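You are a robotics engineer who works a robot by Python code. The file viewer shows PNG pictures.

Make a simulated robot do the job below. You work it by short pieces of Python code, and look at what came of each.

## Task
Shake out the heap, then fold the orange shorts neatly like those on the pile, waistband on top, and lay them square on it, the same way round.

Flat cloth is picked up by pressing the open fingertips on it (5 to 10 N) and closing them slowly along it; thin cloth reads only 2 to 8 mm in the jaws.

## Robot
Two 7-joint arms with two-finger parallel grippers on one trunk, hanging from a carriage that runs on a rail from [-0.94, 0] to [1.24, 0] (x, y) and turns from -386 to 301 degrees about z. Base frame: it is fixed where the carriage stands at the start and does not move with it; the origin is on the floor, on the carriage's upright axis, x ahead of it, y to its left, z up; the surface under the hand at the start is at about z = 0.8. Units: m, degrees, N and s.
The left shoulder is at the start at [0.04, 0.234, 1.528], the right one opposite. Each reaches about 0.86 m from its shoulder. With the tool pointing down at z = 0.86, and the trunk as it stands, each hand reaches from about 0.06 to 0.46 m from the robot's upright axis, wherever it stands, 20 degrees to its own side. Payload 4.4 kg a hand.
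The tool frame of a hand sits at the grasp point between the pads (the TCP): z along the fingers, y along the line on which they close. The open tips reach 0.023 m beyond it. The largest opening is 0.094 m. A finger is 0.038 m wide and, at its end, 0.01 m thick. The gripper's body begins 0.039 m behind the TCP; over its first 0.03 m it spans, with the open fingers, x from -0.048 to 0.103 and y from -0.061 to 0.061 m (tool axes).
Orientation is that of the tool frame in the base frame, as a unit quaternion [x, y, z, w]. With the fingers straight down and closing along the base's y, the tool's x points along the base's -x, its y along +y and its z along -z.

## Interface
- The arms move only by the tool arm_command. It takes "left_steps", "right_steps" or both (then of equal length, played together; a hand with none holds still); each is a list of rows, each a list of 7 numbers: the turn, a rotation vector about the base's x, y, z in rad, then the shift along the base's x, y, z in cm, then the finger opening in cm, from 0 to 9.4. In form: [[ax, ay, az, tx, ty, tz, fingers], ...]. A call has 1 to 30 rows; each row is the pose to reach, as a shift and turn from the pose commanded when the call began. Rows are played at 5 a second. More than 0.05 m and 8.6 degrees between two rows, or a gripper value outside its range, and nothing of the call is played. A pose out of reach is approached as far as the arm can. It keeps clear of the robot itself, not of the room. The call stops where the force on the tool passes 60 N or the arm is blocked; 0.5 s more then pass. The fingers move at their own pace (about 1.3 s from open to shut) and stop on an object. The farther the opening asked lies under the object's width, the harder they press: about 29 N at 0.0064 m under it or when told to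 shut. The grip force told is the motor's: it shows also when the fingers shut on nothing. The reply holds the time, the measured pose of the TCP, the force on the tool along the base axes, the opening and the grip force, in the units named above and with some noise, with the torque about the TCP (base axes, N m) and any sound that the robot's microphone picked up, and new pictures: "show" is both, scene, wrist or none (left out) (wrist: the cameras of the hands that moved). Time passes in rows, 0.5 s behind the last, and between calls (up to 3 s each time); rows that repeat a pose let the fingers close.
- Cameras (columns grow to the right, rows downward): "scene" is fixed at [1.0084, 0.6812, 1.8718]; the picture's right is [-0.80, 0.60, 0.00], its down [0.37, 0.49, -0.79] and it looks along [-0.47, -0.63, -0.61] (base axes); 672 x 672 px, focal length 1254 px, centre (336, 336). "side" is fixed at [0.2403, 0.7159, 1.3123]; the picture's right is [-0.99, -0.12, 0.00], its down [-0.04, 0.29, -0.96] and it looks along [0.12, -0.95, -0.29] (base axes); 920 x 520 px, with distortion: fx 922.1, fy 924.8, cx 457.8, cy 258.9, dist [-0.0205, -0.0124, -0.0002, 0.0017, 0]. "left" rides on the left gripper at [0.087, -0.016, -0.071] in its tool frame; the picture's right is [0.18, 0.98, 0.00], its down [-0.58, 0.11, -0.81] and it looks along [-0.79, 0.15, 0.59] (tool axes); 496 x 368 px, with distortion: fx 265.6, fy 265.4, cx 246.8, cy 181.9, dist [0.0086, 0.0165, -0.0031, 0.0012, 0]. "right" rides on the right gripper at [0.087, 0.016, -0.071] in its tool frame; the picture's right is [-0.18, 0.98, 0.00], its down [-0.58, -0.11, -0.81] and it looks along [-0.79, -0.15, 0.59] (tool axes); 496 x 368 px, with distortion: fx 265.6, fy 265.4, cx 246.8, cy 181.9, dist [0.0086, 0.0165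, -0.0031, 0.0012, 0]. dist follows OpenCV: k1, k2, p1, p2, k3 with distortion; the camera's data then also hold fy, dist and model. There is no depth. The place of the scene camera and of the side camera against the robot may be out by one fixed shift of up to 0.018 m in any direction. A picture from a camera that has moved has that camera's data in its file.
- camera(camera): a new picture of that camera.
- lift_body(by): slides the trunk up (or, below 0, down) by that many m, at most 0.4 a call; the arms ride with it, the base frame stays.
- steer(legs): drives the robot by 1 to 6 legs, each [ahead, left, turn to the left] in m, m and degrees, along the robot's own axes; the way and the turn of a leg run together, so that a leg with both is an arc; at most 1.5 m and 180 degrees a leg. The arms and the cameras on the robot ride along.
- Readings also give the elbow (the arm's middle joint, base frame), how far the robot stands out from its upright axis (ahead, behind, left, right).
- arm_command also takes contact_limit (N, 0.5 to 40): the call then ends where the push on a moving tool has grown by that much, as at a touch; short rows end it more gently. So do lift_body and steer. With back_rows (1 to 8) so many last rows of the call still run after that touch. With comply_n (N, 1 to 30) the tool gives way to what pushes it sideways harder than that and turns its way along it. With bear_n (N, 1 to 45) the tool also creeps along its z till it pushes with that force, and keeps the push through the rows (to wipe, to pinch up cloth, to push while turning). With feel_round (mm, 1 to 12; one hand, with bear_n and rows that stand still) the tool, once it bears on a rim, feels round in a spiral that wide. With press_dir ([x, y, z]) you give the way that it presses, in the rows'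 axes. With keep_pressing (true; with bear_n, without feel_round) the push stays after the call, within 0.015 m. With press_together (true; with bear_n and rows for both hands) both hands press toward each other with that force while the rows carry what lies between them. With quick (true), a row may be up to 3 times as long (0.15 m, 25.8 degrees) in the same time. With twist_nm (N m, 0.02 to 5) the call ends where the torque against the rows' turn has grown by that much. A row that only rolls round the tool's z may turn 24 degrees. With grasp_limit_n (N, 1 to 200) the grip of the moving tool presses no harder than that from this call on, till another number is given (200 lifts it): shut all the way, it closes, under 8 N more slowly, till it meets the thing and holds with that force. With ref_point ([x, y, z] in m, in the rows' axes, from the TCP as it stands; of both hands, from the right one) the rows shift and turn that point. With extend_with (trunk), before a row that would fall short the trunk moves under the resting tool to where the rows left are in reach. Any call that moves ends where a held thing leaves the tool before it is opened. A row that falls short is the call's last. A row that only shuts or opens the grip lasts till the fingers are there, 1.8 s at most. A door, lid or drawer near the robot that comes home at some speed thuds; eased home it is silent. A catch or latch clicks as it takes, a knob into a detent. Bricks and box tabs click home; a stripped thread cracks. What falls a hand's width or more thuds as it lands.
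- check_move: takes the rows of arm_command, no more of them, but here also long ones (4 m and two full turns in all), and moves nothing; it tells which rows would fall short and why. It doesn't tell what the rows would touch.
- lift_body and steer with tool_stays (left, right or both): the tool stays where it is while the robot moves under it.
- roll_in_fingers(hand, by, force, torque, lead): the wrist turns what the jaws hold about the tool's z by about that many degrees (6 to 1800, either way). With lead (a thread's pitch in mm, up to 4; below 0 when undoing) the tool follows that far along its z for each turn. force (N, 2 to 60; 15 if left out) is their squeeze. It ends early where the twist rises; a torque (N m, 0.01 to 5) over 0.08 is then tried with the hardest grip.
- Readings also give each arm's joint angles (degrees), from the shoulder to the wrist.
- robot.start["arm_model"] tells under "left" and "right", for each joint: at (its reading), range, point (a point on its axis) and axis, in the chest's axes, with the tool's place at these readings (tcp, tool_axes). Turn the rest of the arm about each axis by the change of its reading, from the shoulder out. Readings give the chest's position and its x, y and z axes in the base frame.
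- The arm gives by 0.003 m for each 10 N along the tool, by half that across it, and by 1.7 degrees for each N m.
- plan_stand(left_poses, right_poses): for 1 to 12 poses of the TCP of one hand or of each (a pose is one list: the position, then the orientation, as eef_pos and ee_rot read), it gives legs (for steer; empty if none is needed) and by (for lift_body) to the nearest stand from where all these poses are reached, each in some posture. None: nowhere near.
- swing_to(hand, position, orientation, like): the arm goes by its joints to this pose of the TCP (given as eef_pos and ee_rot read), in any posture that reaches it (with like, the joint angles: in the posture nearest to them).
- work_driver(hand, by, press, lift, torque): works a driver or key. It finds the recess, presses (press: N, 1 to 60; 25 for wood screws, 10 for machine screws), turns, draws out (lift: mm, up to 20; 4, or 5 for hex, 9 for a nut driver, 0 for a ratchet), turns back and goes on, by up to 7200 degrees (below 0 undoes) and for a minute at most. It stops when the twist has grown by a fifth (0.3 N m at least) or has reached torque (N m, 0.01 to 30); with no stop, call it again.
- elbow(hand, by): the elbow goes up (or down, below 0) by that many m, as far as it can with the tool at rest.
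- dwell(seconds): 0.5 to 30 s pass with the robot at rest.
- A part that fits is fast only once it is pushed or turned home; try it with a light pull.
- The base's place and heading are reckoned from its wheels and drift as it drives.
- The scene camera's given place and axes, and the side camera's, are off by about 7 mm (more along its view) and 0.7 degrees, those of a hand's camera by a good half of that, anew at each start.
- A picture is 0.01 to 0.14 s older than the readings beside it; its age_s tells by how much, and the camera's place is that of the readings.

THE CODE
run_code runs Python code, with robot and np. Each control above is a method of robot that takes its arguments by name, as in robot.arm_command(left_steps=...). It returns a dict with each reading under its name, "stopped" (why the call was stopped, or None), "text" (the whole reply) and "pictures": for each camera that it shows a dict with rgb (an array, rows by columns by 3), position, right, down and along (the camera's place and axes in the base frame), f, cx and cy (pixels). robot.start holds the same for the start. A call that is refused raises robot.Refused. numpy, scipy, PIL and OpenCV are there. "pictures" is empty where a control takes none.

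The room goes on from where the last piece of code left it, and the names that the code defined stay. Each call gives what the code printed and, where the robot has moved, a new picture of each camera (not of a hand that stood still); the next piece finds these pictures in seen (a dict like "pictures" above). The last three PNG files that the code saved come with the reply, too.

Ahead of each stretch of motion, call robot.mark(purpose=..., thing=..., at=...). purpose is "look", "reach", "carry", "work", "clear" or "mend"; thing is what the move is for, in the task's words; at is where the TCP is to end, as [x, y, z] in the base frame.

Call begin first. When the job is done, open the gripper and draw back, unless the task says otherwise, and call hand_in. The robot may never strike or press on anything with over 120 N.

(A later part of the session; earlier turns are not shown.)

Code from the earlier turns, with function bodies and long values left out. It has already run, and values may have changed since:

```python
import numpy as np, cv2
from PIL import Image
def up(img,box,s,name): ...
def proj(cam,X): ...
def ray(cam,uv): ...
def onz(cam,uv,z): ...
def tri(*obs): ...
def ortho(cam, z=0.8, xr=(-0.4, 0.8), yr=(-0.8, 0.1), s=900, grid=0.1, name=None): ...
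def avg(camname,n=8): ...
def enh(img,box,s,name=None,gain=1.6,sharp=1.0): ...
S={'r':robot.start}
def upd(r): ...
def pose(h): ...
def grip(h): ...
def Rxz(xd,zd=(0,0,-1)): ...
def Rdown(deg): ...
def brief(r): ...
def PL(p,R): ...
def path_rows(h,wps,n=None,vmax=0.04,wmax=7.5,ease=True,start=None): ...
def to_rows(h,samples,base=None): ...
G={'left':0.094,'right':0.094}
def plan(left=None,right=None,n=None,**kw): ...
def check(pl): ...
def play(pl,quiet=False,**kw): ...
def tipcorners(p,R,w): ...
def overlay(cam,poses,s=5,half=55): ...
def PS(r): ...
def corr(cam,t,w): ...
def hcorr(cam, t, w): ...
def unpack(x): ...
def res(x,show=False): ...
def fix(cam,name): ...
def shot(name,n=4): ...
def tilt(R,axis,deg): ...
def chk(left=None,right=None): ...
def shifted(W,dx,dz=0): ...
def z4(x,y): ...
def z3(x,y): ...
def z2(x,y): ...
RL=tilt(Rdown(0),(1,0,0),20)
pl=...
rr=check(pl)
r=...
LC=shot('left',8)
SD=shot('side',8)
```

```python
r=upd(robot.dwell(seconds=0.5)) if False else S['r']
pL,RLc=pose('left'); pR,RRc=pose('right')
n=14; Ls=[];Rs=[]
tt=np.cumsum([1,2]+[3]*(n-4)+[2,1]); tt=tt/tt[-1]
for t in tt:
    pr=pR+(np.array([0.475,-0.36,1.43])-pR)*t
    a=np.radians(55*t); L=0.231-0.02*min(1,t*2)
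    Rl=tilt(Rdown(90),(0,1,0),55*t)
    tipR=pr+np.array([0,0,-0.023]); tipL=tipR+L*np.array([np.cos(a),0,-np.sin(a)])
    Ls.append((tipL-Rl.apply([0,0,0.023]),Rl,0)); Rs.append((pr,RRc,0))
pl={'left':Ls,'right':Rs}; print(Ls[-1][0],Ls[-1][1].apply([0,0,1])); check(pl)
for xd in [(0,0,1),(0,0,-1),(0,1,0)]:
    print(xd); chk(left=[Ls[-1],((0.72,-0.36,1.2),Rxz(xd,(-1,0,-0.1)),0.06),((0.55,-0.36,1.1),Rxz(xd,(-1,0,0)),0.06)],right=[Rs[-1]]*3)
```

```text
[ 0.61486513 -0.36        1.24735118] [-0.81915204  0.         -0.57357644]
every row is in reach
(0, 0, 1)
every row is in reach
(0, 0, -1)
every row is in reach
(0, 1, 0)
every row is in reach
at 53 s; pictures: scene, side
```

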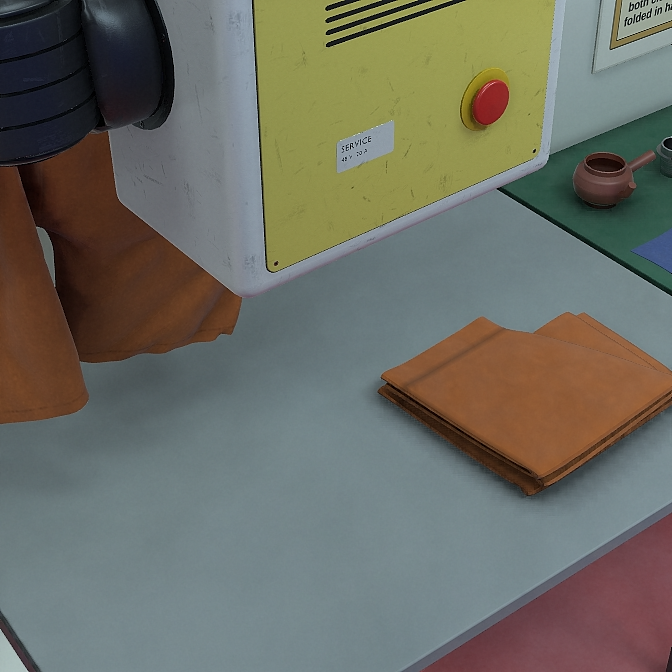

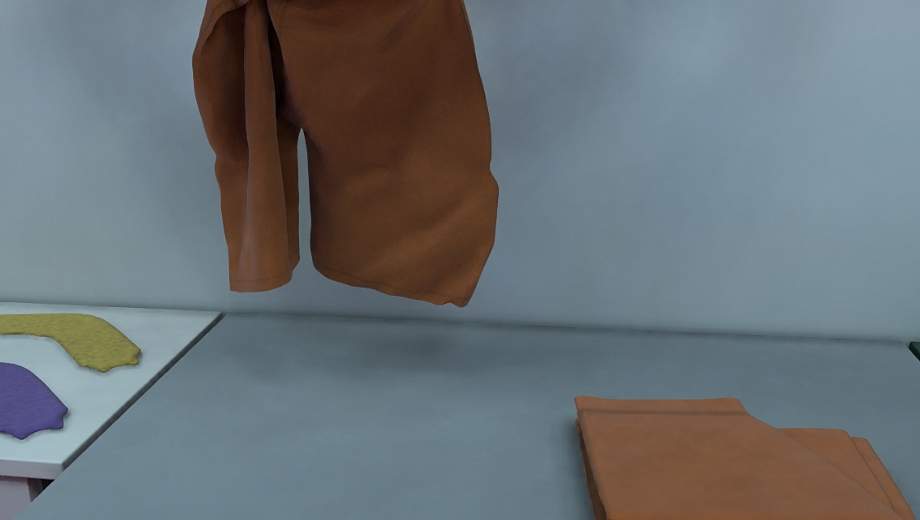

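```python
robot.mark(purpose='mend',thing='orange shorts: let go of the short left grip to take the true waistband corner',at=[0.70,-0.36,1.22])
pe,Re,_=Ls[-1]
extra=[(pe,Re,0.03),(pe+[0.008,0,0.003],Re,0.06),(pe+[0.035,0,0.005],Re,0.06),(pe+[0.065,0,-0.005],tilt(Re,(0,1,0),5),0.06),(pe+[0.085,0,-0.02],tilt(Re,(0,1,0),10),0.06)]
pl={'left':Ls+extra,'right':Rs+[Rs[-1]]*len(extra)}
r=play(pl)
```

```text
time: 58.3
left_eef_pos: [0.7017, -0.3603, 1.2276]
left_ee_rot: [0.596, 0.599, -0.38, -0.375]
left_force: [-0.2, -2.5, -0.8]
left_moment: [0.37, 0.21, -0.47]
left_grip_width: 0.0595
left_grip_force: 0.0
left_joint angles: [33.3, 61.8, -63.1, 119.4, 117.2, -38.9, 17.4]
left_elbow: [1.0839, -0.144, 1.367]
right_eef_pos: [0.4736, -0.3609, 1.43]
right_ee_rot: [-0.692, 0.722, -0.001, -0.003]
right_force: [1.1, -1.0, -3.2]
right_moment: [0.3, 0.07, -0.15]
right_grip_width: 0.0031
right_grip_force: 29.0
right_joint angles: [90.0, 28.5, -78.0, 127.9, 97.2, -99.7, -75.7]
right_elbow: [0.154, -0.396, 1.535]
left joints allow a turn about the tool's z of: [200.0, -190.0]
right joints allow a turn about the tool's z of: [250.0, -90.0]
trunk travel left (down, up): [-0.664, 0.106]
robot x, y, heading: [0.5267, 0.0031, -88.3]
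stands out: [0.47, 0.09, 0.63, 0.46]
chest position: [0.5274, 0.0004, 1.5279]
chest axes: [[0.0333, -0.9994, -0.0001], [0.9994, 0.0333, 0.0], [0.0, -0.0001, 1.0]]
at 58 s; pictures: scene, right, left, side
```

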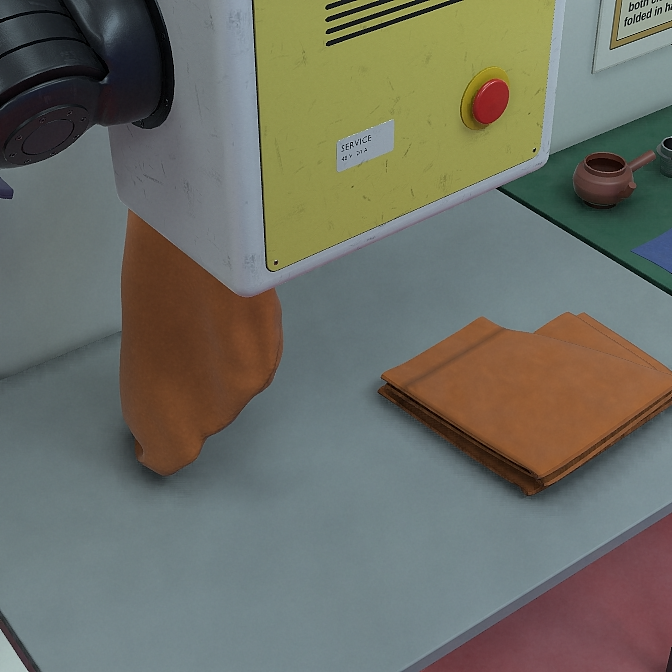

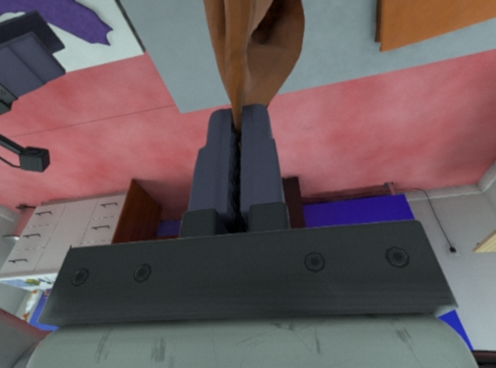

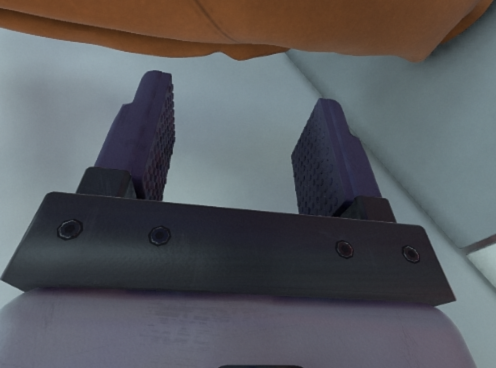

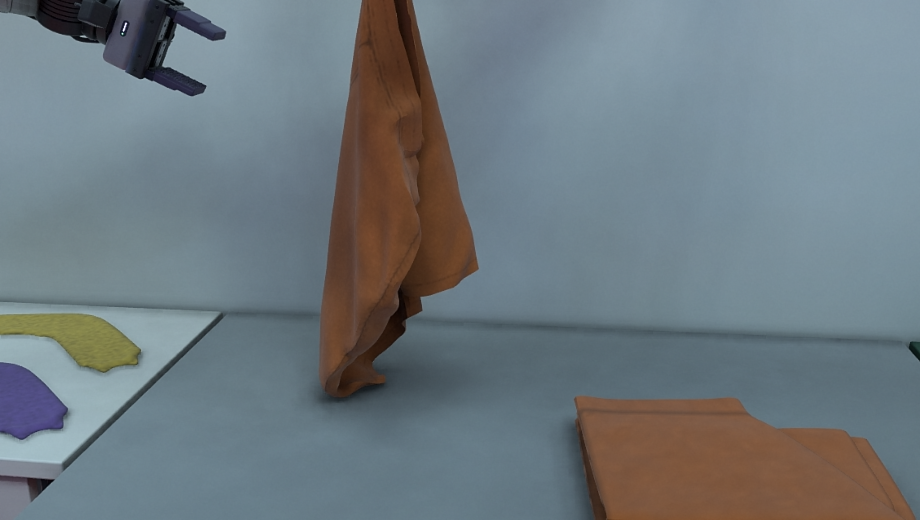

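```python
for i in range(3): shot('side',2)
SD=shot('side',10); SC=shot('scene',6); RC=shot('right',8); LC=shot('left',8)
enh(SD['rgb'],(310,0,490,230),5,'a.png',gain=2.0,sharp=1.3)
enh(SD['rgb'],(300,180,490,410),5,'b.png',gain=2.0,sharp=1.3)
a=enh(RC['rgb'],(180,0,330,130),5,gain=1.7); b=enh(SC['rgb'],(100,200,300,490),650/290,gain=1.8)
Image.fromarray(np.hstack([a[:649],b[:649]])).save('c.png')
```

```text
at 62 s; pictures: a.png, b.png, c.png
```

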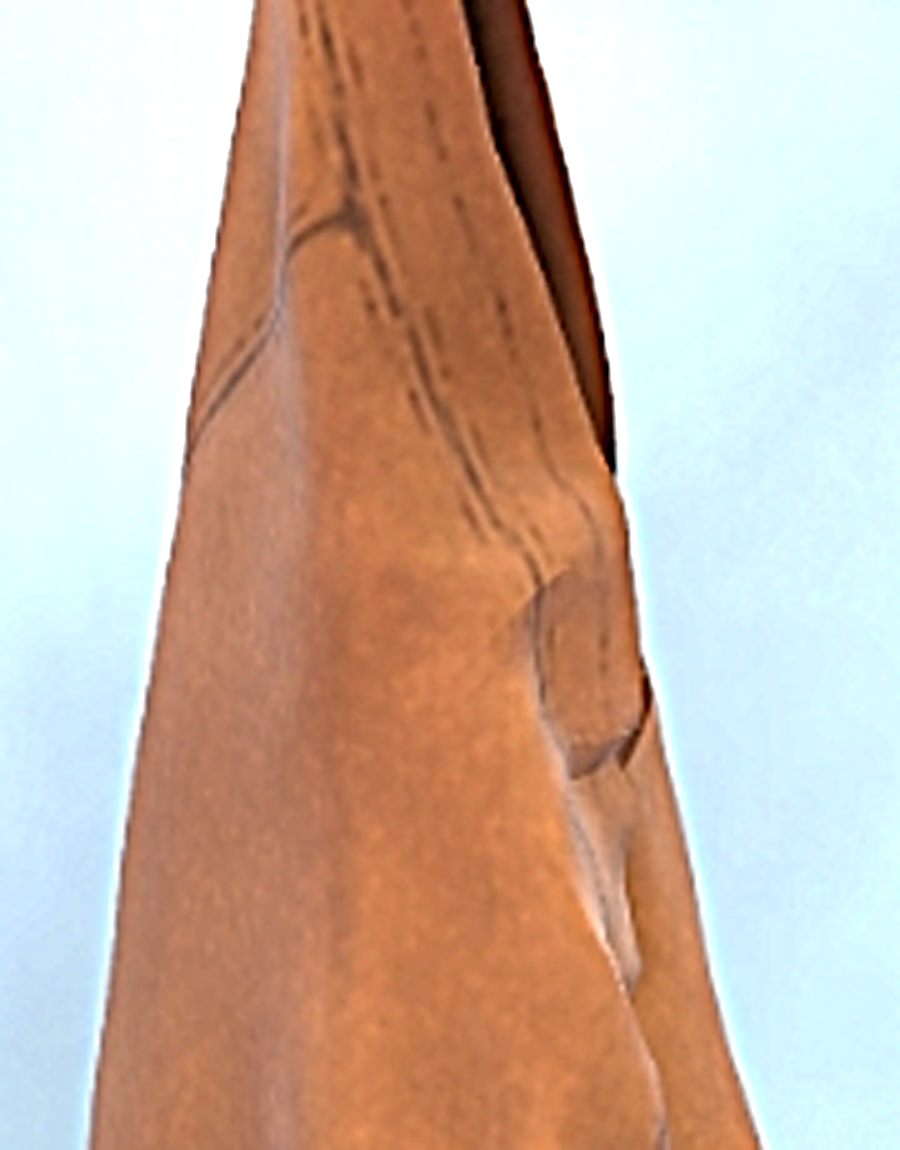

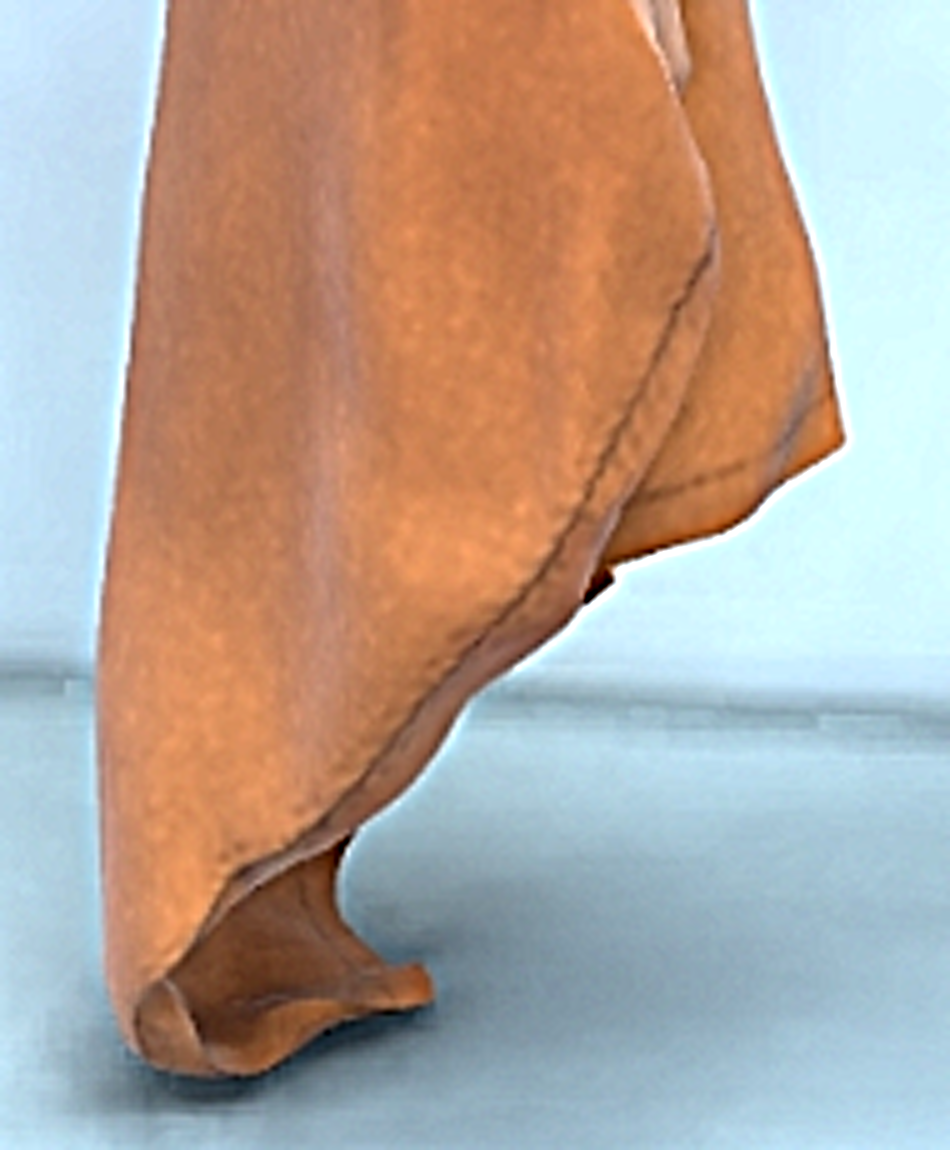

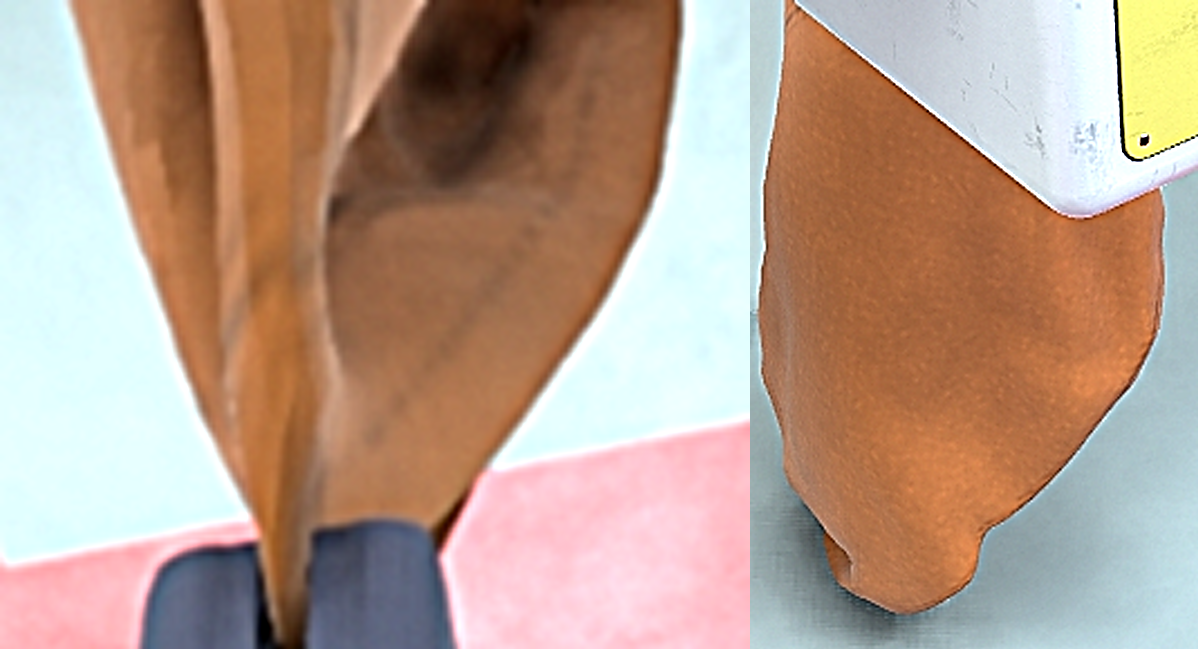

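```python
robot.mark(purpose='reach',thing='free waistband corner of the hanging orange shorts',at=[0.76,-0.34,1.15])
pl=plan(left=[((0.76,-0.34,1.15),Rxz((0,0,-1),(-1,0,0)),0.06)],
        right=[((0.495,-0.355,1.465),Rdown(218),0),((0.51,-0.35,1.465),Rdown(168),0),((0.52,-0.35,1.465),Rdown(120),0)])
print(len(pl['left'])); rr=check(pl)
if 'every row' in rr['text']:
    r=play(pl)
```

```text
24
every row is in reach
time: 67.6
left_eef_pos: [0.7596, -0.34, 1.1501]
left_ee_rot: [0.71, 0.0, -0.705, 0.001]
left_force: [-1.1, -4.2, -2.2]
left_moment: [0.36, 0.5, -0.75]
left_grip_width: 0.0595
left_grip_force: 0.1
left_joint angles: [0.1, 47.1, -29.2, 97.1, 138.0, -66.7, -106.9]
left_elbow: [1.027, -0.051, 1.261]
right_eef_pos: [0.5202, -0.3502, 1.4657]
right_ee_rot: [0.499, 0.866, 0.001, 0.0]
right_force: [0.4, -1.1, -3.7]
right_moment: [0.25, -0.16, -0.1]
right_grip_width: 0.0031
right_grip_force: 28.6
right_joint angles: [104.4, 21.7, -86.5, 123.1, 106.1, -90.0, 73.6]
right_elbow: [0.197, -0.399, 1.619]
left joints allow a turn about the tool's z of: [80.0, -300.0]
right joints allow a turn about the tool's z of: [150.0, -250.0]
trunk travel left (down, up): [-0.664, 0.106]
robot x, y, heading: [0.5267, 0.0031, -88.3]
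stands out: [0.46, 0.09, 0.58, 0.4]
chest position: [0.5274, 0.0004, 1.5278]
chest axes: [[0.0333, -0.9994, -0.0002], [0.9994, 0.0333, 0.0], [0.0, -0.0002, 1.0]]
at 68 s; pictures: scene, right, left, side
```

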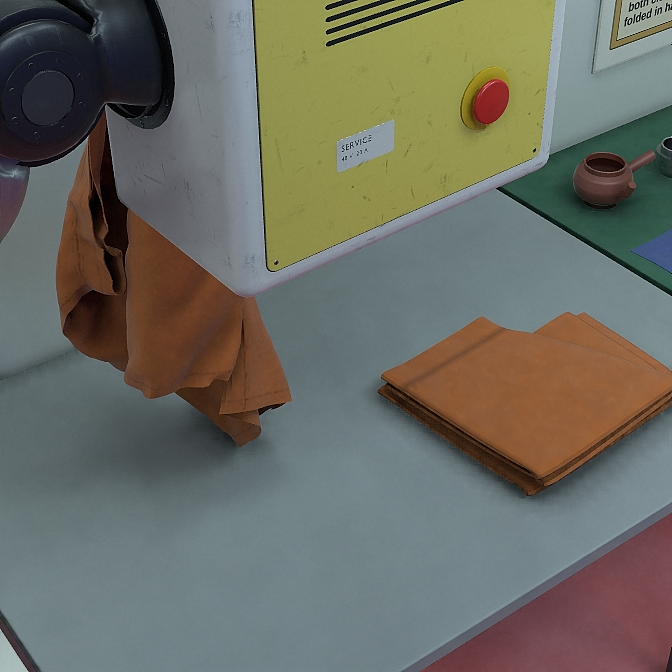

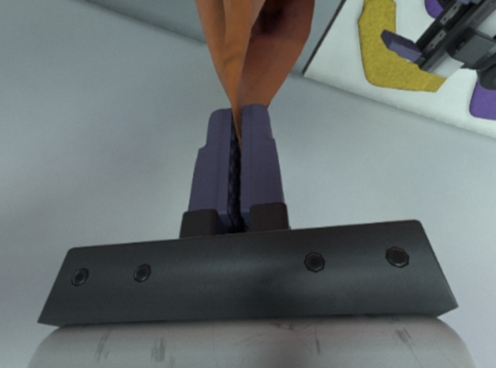

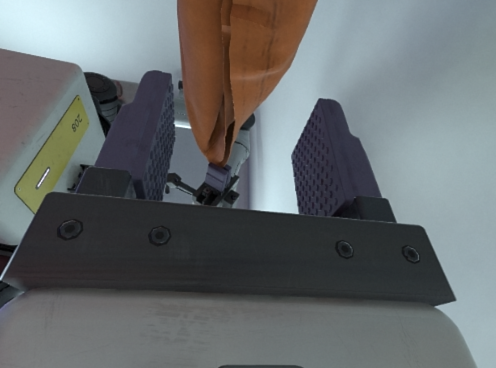

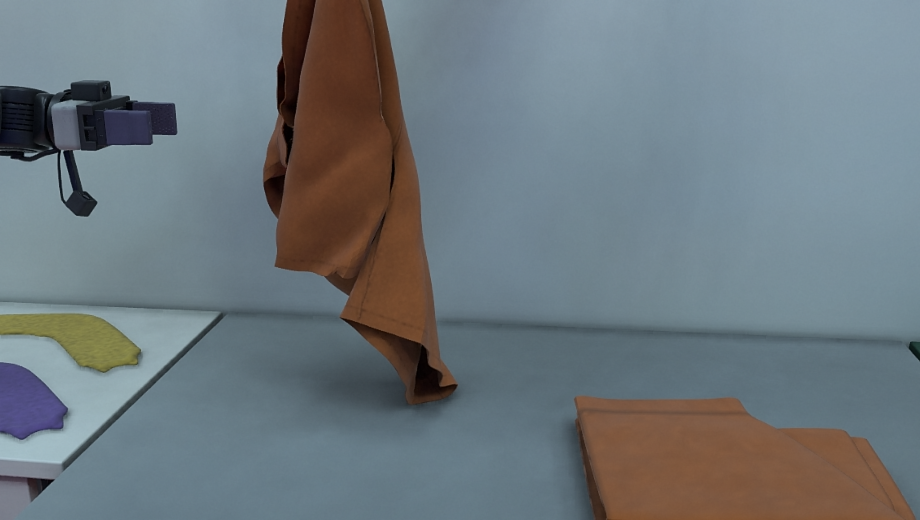

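```python
for i in range(6):
    c=shot('side',2)
SD=shot('side',8); SC=shot('scene',10); LC=shot('left',8)
enh(SD['rgb'],(240,0,400,230),5,'a.png',gain=2.0,sharp=1.3)
enh(SC['rgb'],(45,120,185,370),5,'b.png',gain=2.0,sharp=1.3)
enh(LC['rgb'],(150,0,340,180),5,'c.png',gain=1.7);
```

```text
at 69 s; pictures: a.png, b.png, c.png
```

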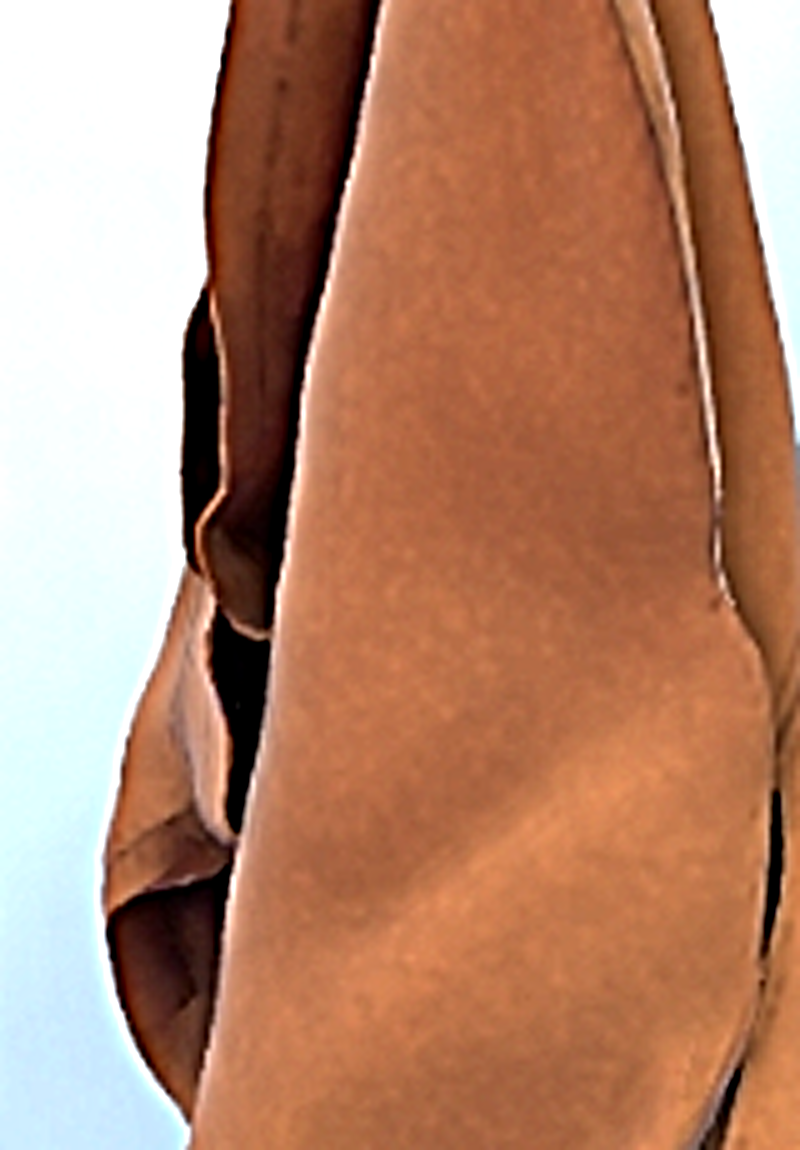

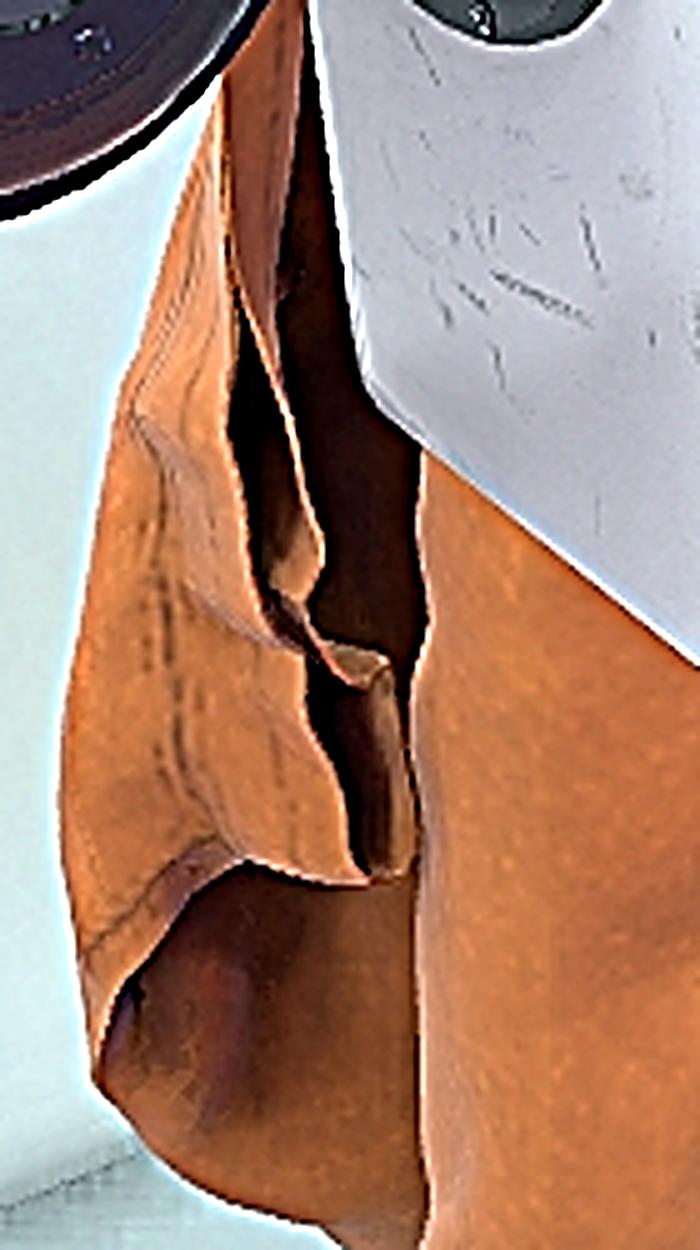

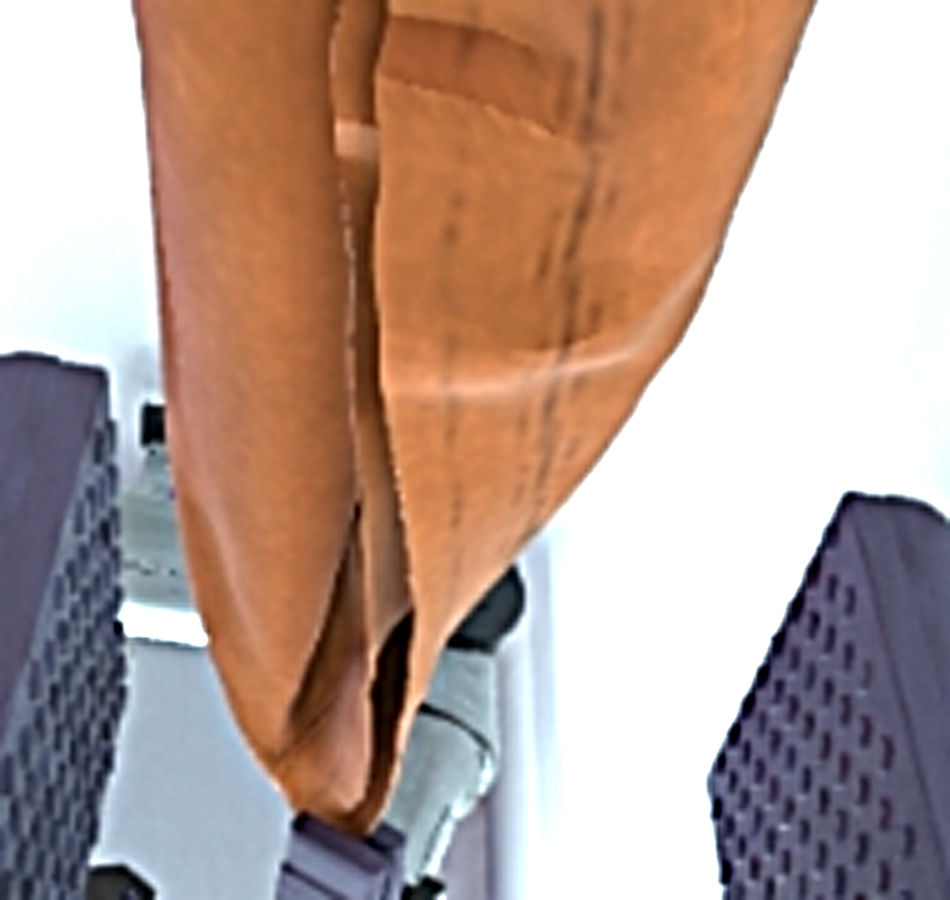

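```python
def zs(x,y): return (45+x/5-0.4,120+y/5-0.4)
def zd(x,y): return (240+x/5-0.4,y/5-0.4)
for n,a,b in [('corner',(378,882),(236,840)),('kink inner',(362,688),(262,636)),('band seam at side',(215,838),(195,812)),('bulge',(97,1075),(108,912)),('outer kink',(308,655),(218,605)),('outer kink2',(262,605),(192,570)),('opening top',(240,285),(208,290)),('inner bulge',(320,560),(205,530)),('edge mid',(340,790),(230,750))]:
    print(n,tri((SC,zs(*a)),(SD,zd(*b))))
print('right hem corner',tri((SC,(124,381)),(SD,(275,266.5))))
# right leg silhouette edge at the corner's height
for a in [(428,620),(412,740),(418,880),(420,1000)]:
    best=None
    for b in [(272,640),(262,730),(250,790),(236,850),(226,930),(215,1020),(205,1080),(190,1140),(285,560),(295,480),(305,380)]:
        X,e=tri((SC,zs(*a)),(SD,zd(*b)))
        if best is None or e[0]<best[1][0]: best=(X,e)
    print('leg edge',best)
print(LC['position'],[onz(LC,(150+x/5,y/5),z) for x,y,z in [(385,20,1.17)]])
```

```text
corner (array([ 0.57962291, -0.31921499,  1.10311294]), array([0.0001, 0.0001]))
kink inner (array([ 0.57382288, -0.32552402,  1.14829115]), array([0.0014, 0.0014]))
band seam at side (array([ 0.60006499, -0.35376426,  1.1030297 ]), array([0.0006, 0.0006]))
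bulge (array([ 0.63068601, -0.35176735,  1.06904534]), array([0.0111, 0.0111]))
outer kink (array([ 0.58386587, -0.32941139,  1.15622852]), array([0.0006, 0.0006]))
outer kink2 (array([ 0.59037114, -0.33618945,  1.16500985]), array([0.0028, 0.0028]))
opening top (array([ 0.58335896, -0.34410755,  1.23072965]), array([0.0062, 0.0062]))
inner bulge (array([ 0.58206662, -0.32462625,  1.17702868]), array([0.0042, 0.0042]))
edge mid (array([ 0.58206662, -0.32685766,  1.1230212 ]), array([0.0005, 0.0005]))
right hem corner (array([ 0.59419251, -0.31209981,  0.99058984]), array([0.0066, 0.0066]))
leg edge (array([ 0.56334356, -0.31227077,  1.16776594]), array([0.0012, 0.0012]))
leg edge (array([ 0.56954147, -0.31823801,  1.13181338]), array([0.0035, 0.0035]))
leg edge (array([ 0.5754711 , -0.31025168,  1.10440879]), array([0.0023, 0.0023]))
leg edge (array([ 0.5797176 , -0.30417689,  1.08351971]), array([0.0018, 0.0018]))
[ 0.832584   -0.32750855  1.0694819 ] [array([ 0.56060351, -0.32911627,  1.17      ])]
at 69 s; pictures: none, as the robot has not moved
```

```python
def Rh(head,pitch,xs=-1):
    a=np.radians(head);p=np.radians(pitch)
    return Rxz((0,0,xs),(np.cos(a)*np.cos(p),np.sin(a)*np.cos(p),-np.sin(p)))
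for pitch in (0,10,20):
    pl=plan(left=[((0.70,-0.265,1.135),Rh(222,pitch/2),0.055),((0.592,-0.25,1.122+0.087*np.tan(np.radians(pitch))),Rh(268,pitch),0.052),((0.59,-0.337,1.122),Rh(268,pitch),0.052)])
    print(pitch,len(pl['left'])); check(pl)
```

```text
0 17
left hand would fall short: row 13, 14, 15, 16, 17 (row 13: the arm would meet the robot's body; short by 0.017 m and 7.0 degrees; another posture of the arm reaches the last pose; with extend_with the robot looks for a place from which the rows are in reach)
10 18
left hand would fall short: row 14, 15, 16, 17, 18 (row 14: the arm would meet the robot's body; short by 0.012 m and 5.0 degrees; another posture of the arm reaches the last pose; with extend_with the robot looks for a place from which the rows are in reach)
20 18
every row is in reach
at 69 s; pictures: scene, left, side
```

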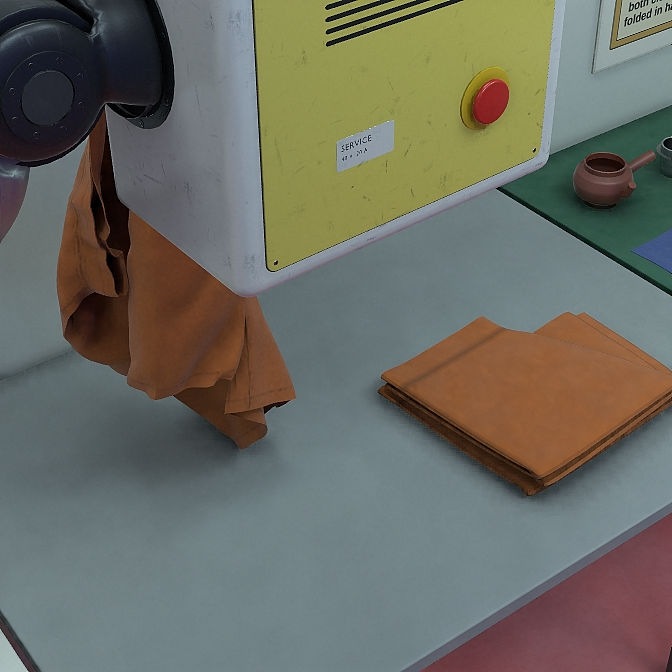

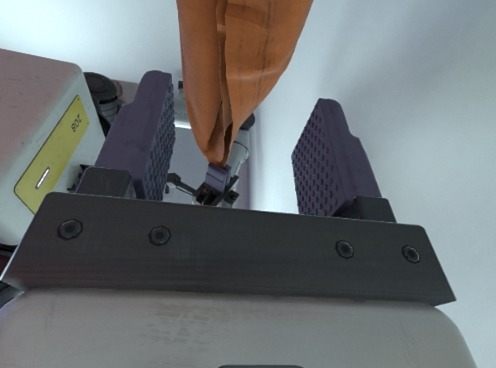

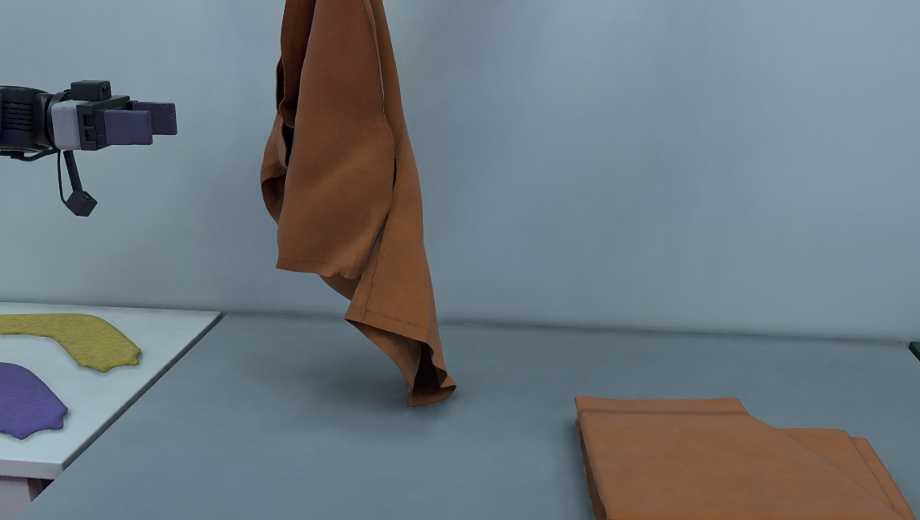

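```python
robot.mark(purpose='reach',thing='free waistband corner of the hanging orange shorts',at=[0.59,-0.337,1.12])
Rg=Rh(268,20)
pl=plan(left=[((0.70,-0.265,1.148),Rh(222,10),0.055),((0.593,-0.255,1.150),Rg,0.052)])
r=play(pl)
LC=shot('left',8); SC=shot('scene',6)
im=enh(LC['rgb'],(120,0,360,200),5,gain=1.7).copy()
for X,c in [((0.5796,-0.3192,1.103),(0,255,0)),((0.60,-0.354,1.103),(255,255,0)),((0.574,-0.3255,1.148),(0,255,255))]:
    uv,_=proj(LC,X); cv2.circle(im,tuple(((uv-[120,0]+0.5)*5).astype(int).tolist()),6,c,2)
Image.fromarray(im).save('a.png')
```

```text
time: 72.7
left_eef_pos: [0.592, -0.2554, 1.1503]
left_ee_rot: [0.588, 0.571, -0.411, 0.4]
left_force: [-1.1, 1.7, -3.1]
left_moment: [0.46, 0.17, 0.1]
left_grip_width: 0.0537
left_grip_force: 0.1
left_joint angles: [-30.4, 12.4, -44.8, 127.4, 112.5, 47.4, -120.9]
left_elbow: [0.816, 0.138, 1.196]
right_eef_pos: [0.5201, -0.3502, 1.4657]
right_ee_rot: [0.499, 0.867, 0.001, 0.0]
right_force: [0.8, -1.2, -2.9]
right_moment: [0.19, -0.08, -0.12]
right_grip_width: 0.0031
right_grip_force: 28.9
right_joint angles: [104.4, 21.7, -86.4, 123.0, 106.3, -90.1, 73.5]
right_elbow: [0.197, -0.399, 1.618]
left joints allow a turn about the tool's z of: [90.0, -100.0]
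trunk travel left (down, up): [-0.664, 0.106]
robot x, y, heading: [0.5267, 0.0031, -88.3]
stands out: [0.46, 0.21, 0.37, 0.4]
chest position: [0.5274, 0.0004, 1.5269]
chest axes: [[0.0333, -0.9994, 0.0], [0.9994, 0.0333, -0.0001], [0.0001, 0.0, 1.0]]
at 73 s; pictures: scene, left, side, a.png
```

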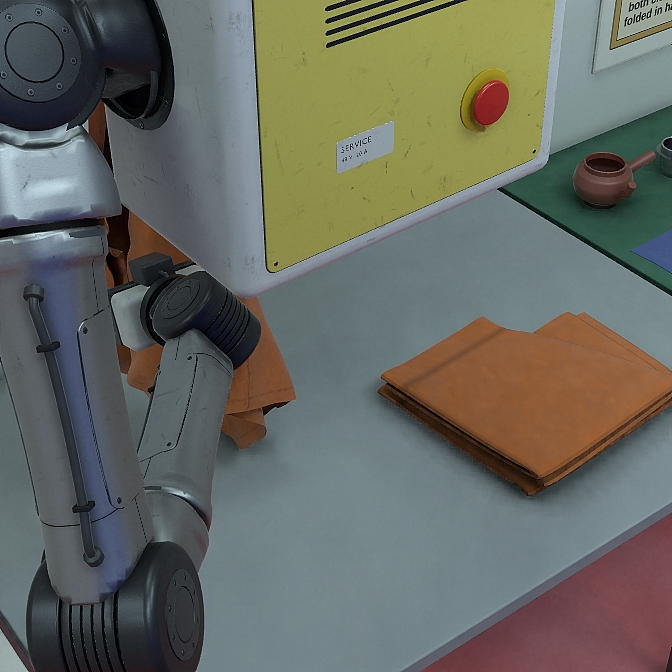

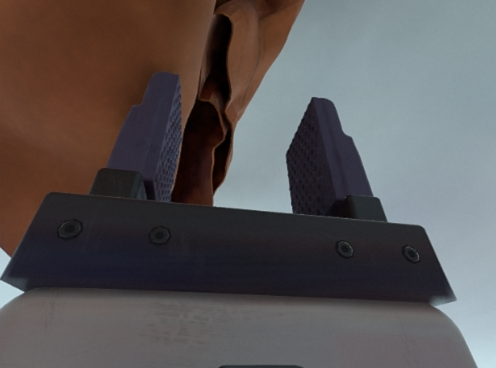

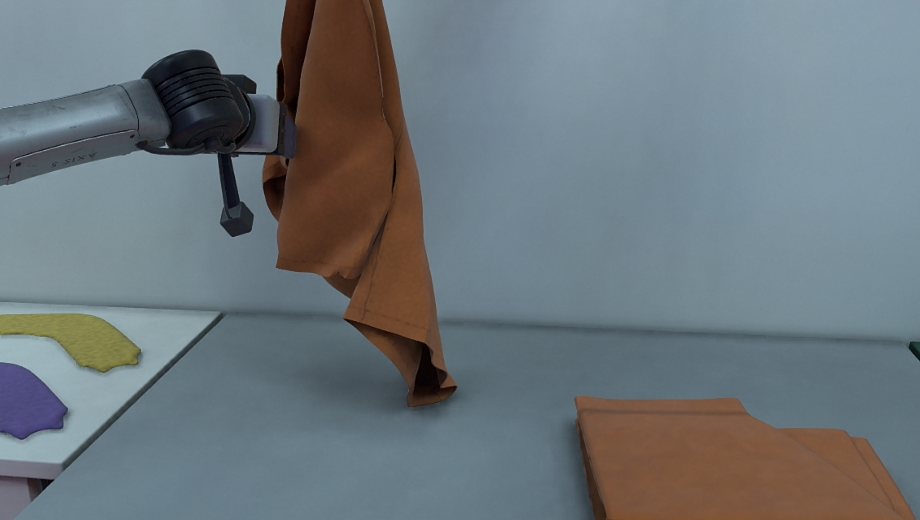

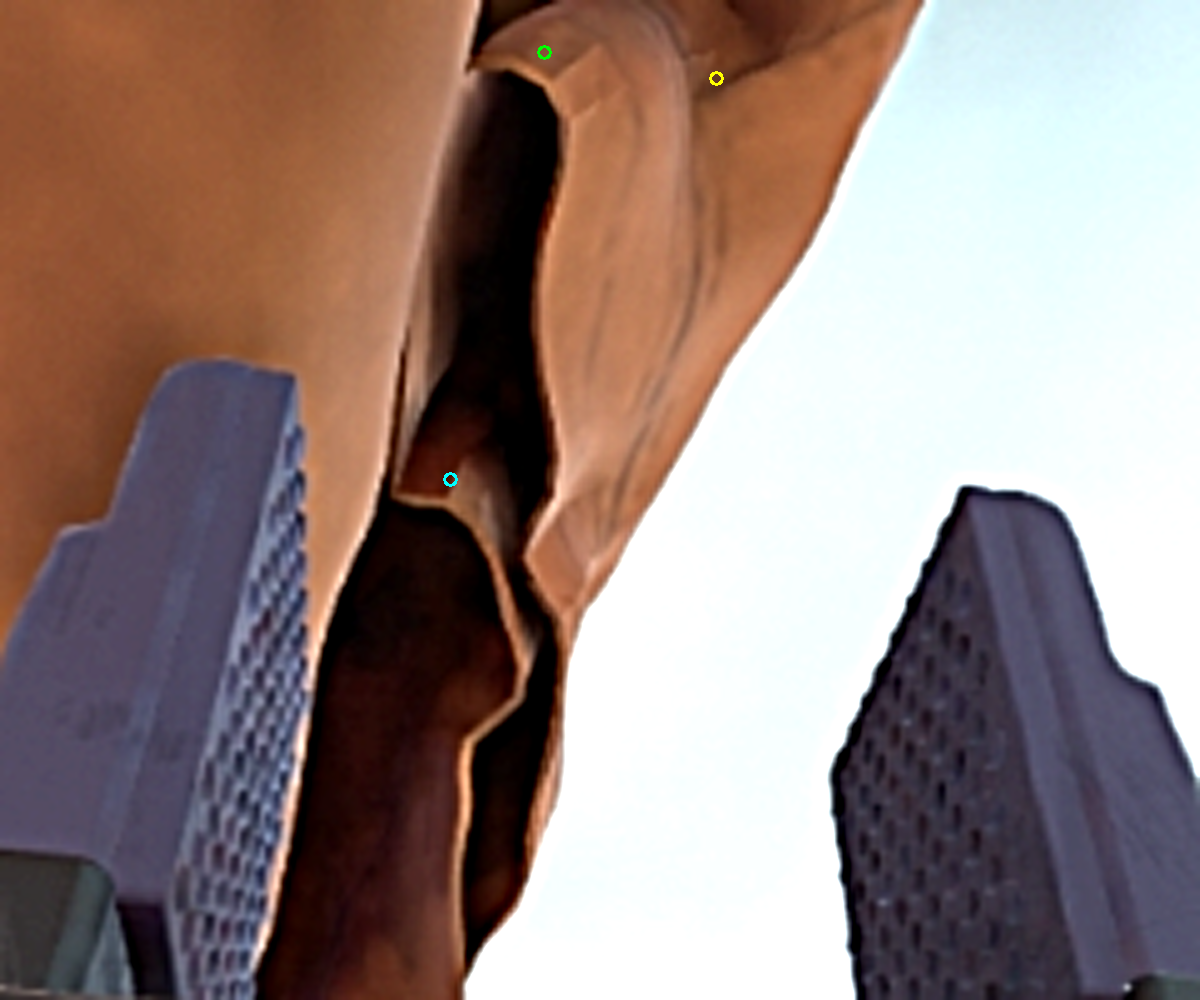

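```python
pl=plan(left=[((0.594,-0.285,1.139),Rg,0.052),((0.588,-0.299,1.134),Rg,0.052),((0.589,-0.342,1.119),Rg,0.052)],vmax=0.015)
r=play(pl)
LC=shot('left',8)
enh(LC['rgb'],(120,0,360,220),5,'a.png',gain=1.8);
```

```text
time: 75.0
left_eef_pos: [0.5897, -0.3422, 1.1189]
left_ee_rot: [0.59, 0.566, -0.415, 0.398]
left_force: [-1.9, 3.7, -4.9]
left_moment: [-0.01, 0.2, 0.22]
left_grip_width: 0.0537
left_grip_force: 0.0
left_joint angles: [-17.9, 10.0, -41.0, 116.8, 122.6, 45.1, -122.5]
left_elbow: [0.805, 0.061, 1.166]
right_eef_pos: [0.5202, -0.3502, 1.4656]
right_ee_rot: [0.499, 0.867, 0.001, 0.0]
right_force: [0.9, -1.3, -2.8]
right_moment: [0.17, 0.03, -0.03]
right_grip_width: 0.0031
right_grip_force: 29.6
right_joint angles: [104.4, 21.7, -86.5, 123.1, 106.2, -90.0, 73.5]
right_elbow: [0.197, -0.399, 1.619]
left joints allow a turn about the tool's z of: [120.0, -80.0]
trunk travel left (down, up): [-0.664, 0.106]
robot x, y, heading: [0.5267, 0.0031, -88.3]
stands out: [0.46, 0.13, 0.35, 0.4]
chest position: [0.5274, 0.0003, 1.5276]
chest axes: [[0.0333, -0.9994, 0.0], [0.9994, 0.0333, 0.0], [0.0, 0.0, 1.0]]
at 76 s; pictures: scene, left, side, a.png
```

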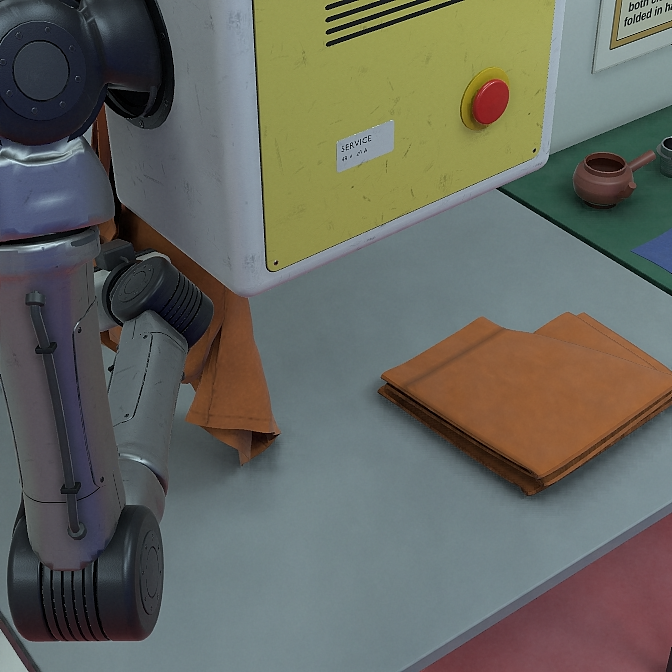

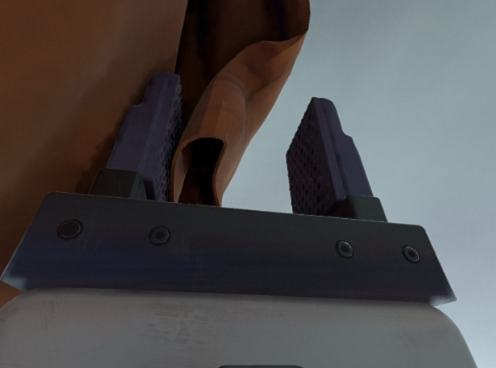

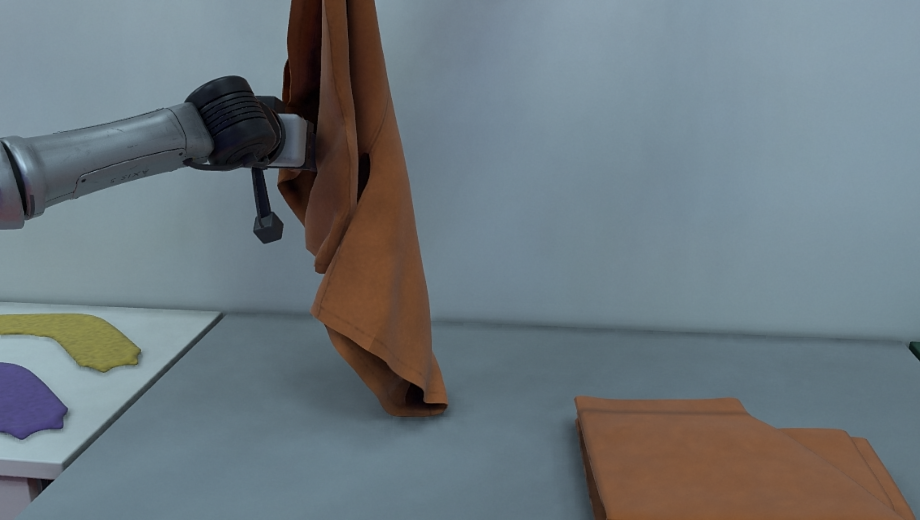

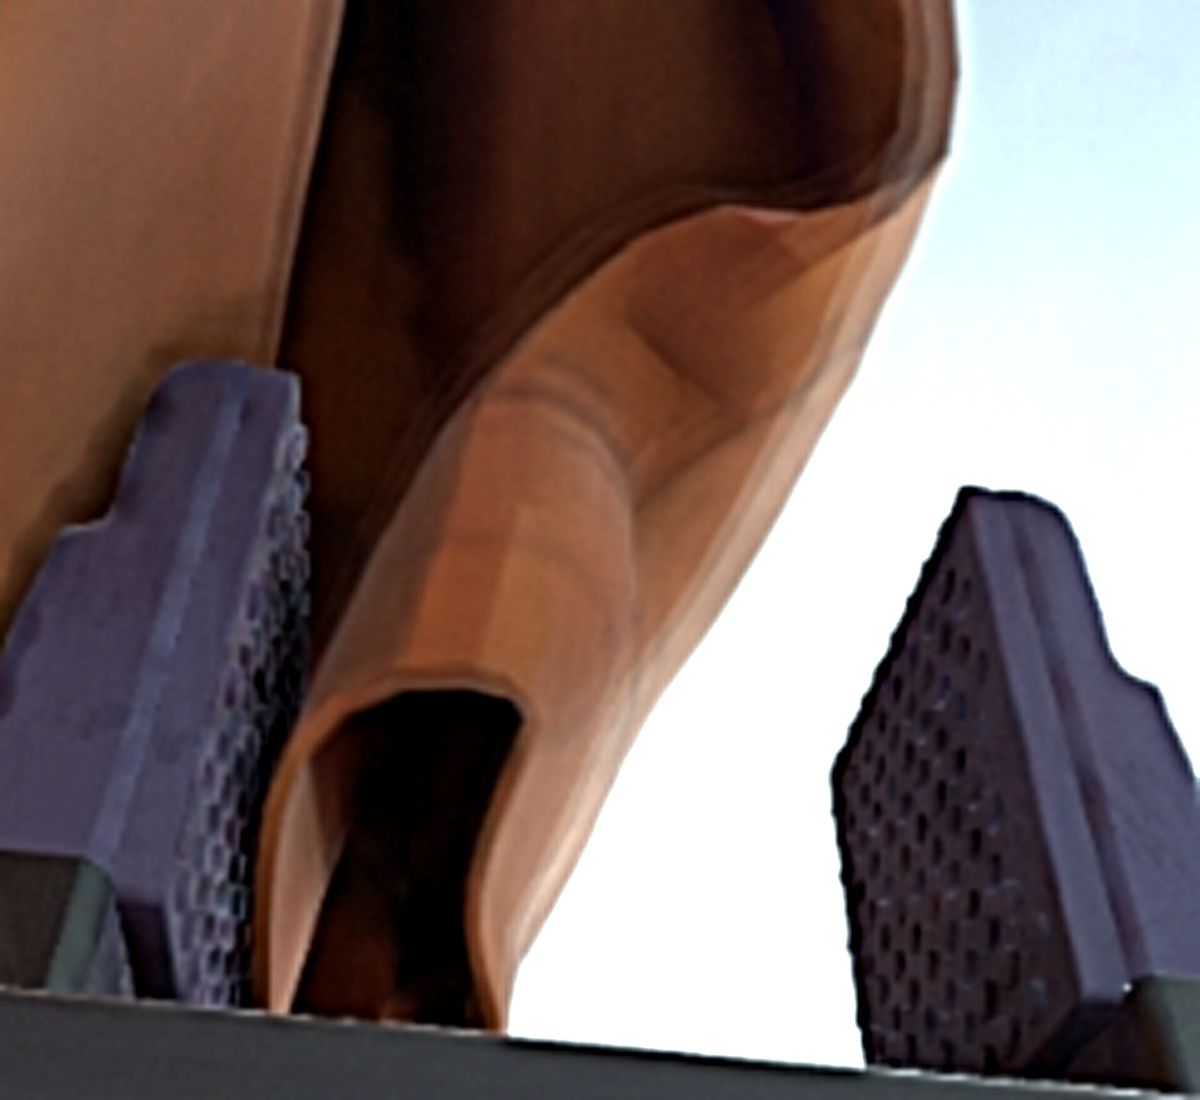

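```python
rows=[[0,0,0,-0.4,0,0,3.8],[0,0,0,-0.8,0,0,2.4],[0,0,0,-1.0,0,0,1.0],[0,0,0,-1.0,0,0,0],[0,0,0,-1.0,0,0,0],[0,0,0,-1.0,0,0,0]]
r=upd(robot.arm_command(left_steps=rows)); G['left']=0; print(r['text'])
LC=shot('left',4)
enh(LC['rgb'],(120,0,360,220),5,'a.png',gain=1.8);
```

```text
time: 83.0
left_eef_pos: [0.5802, -0.3419, 1.1182]
left_ee_rot: [0.591, 0.567, -0.414, 0.398]
left_force: [0.7, 2.3, -4.8]
left_mean force: [0.61, 2.11, -4.85]
left_moment: [0.19, 0.37, -0.01]
left_grip_width: 0.0041
left_grip_force: 11.1
left_joint angles: [-17.6, 8.8, -41.7, 116.0, 121.6, 45.5, -122.5]
left_elbow: [0.797, 0.06, 1.165]
right_eef_pos: [0.5202, -0.3502, 1.4656]
right_ee_rot: [0.499, 0.867, 0.001, 0.0]
right_force: [1.0, -1.1, -2.7]
right_mean force: [0.93, -1.1, -2.72]
right_moment: [0.15, 0.04, -0.03]
right_grip_width: 0.0031
right_grip_force: 28.9
right_joint angles: [104.4, 21.7, -86.5, 123.1, 106.2, -90.0, 73.5]
right_elbow: [0.197, -0.399, 1.619]
left joints allow a turn about the tool's z of: [120.0, -70.0]
trunk travel left (down, up): [-0.664, 0.106]
robot x, y, heading: [0.5267, 0.0031, -88.3]
stands out: [0.46, 0.13, 0.35, 0.4]
chest position: [0.5274, 0.0003, 1.5276]
chest axes: [[0.0333, -0.9994, -0.0001], [0.9994, 0.0333, 0.0], [0.0, -0.0001, 1.0]]
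at 83 s; pictures: scene, left, side, a.png
```

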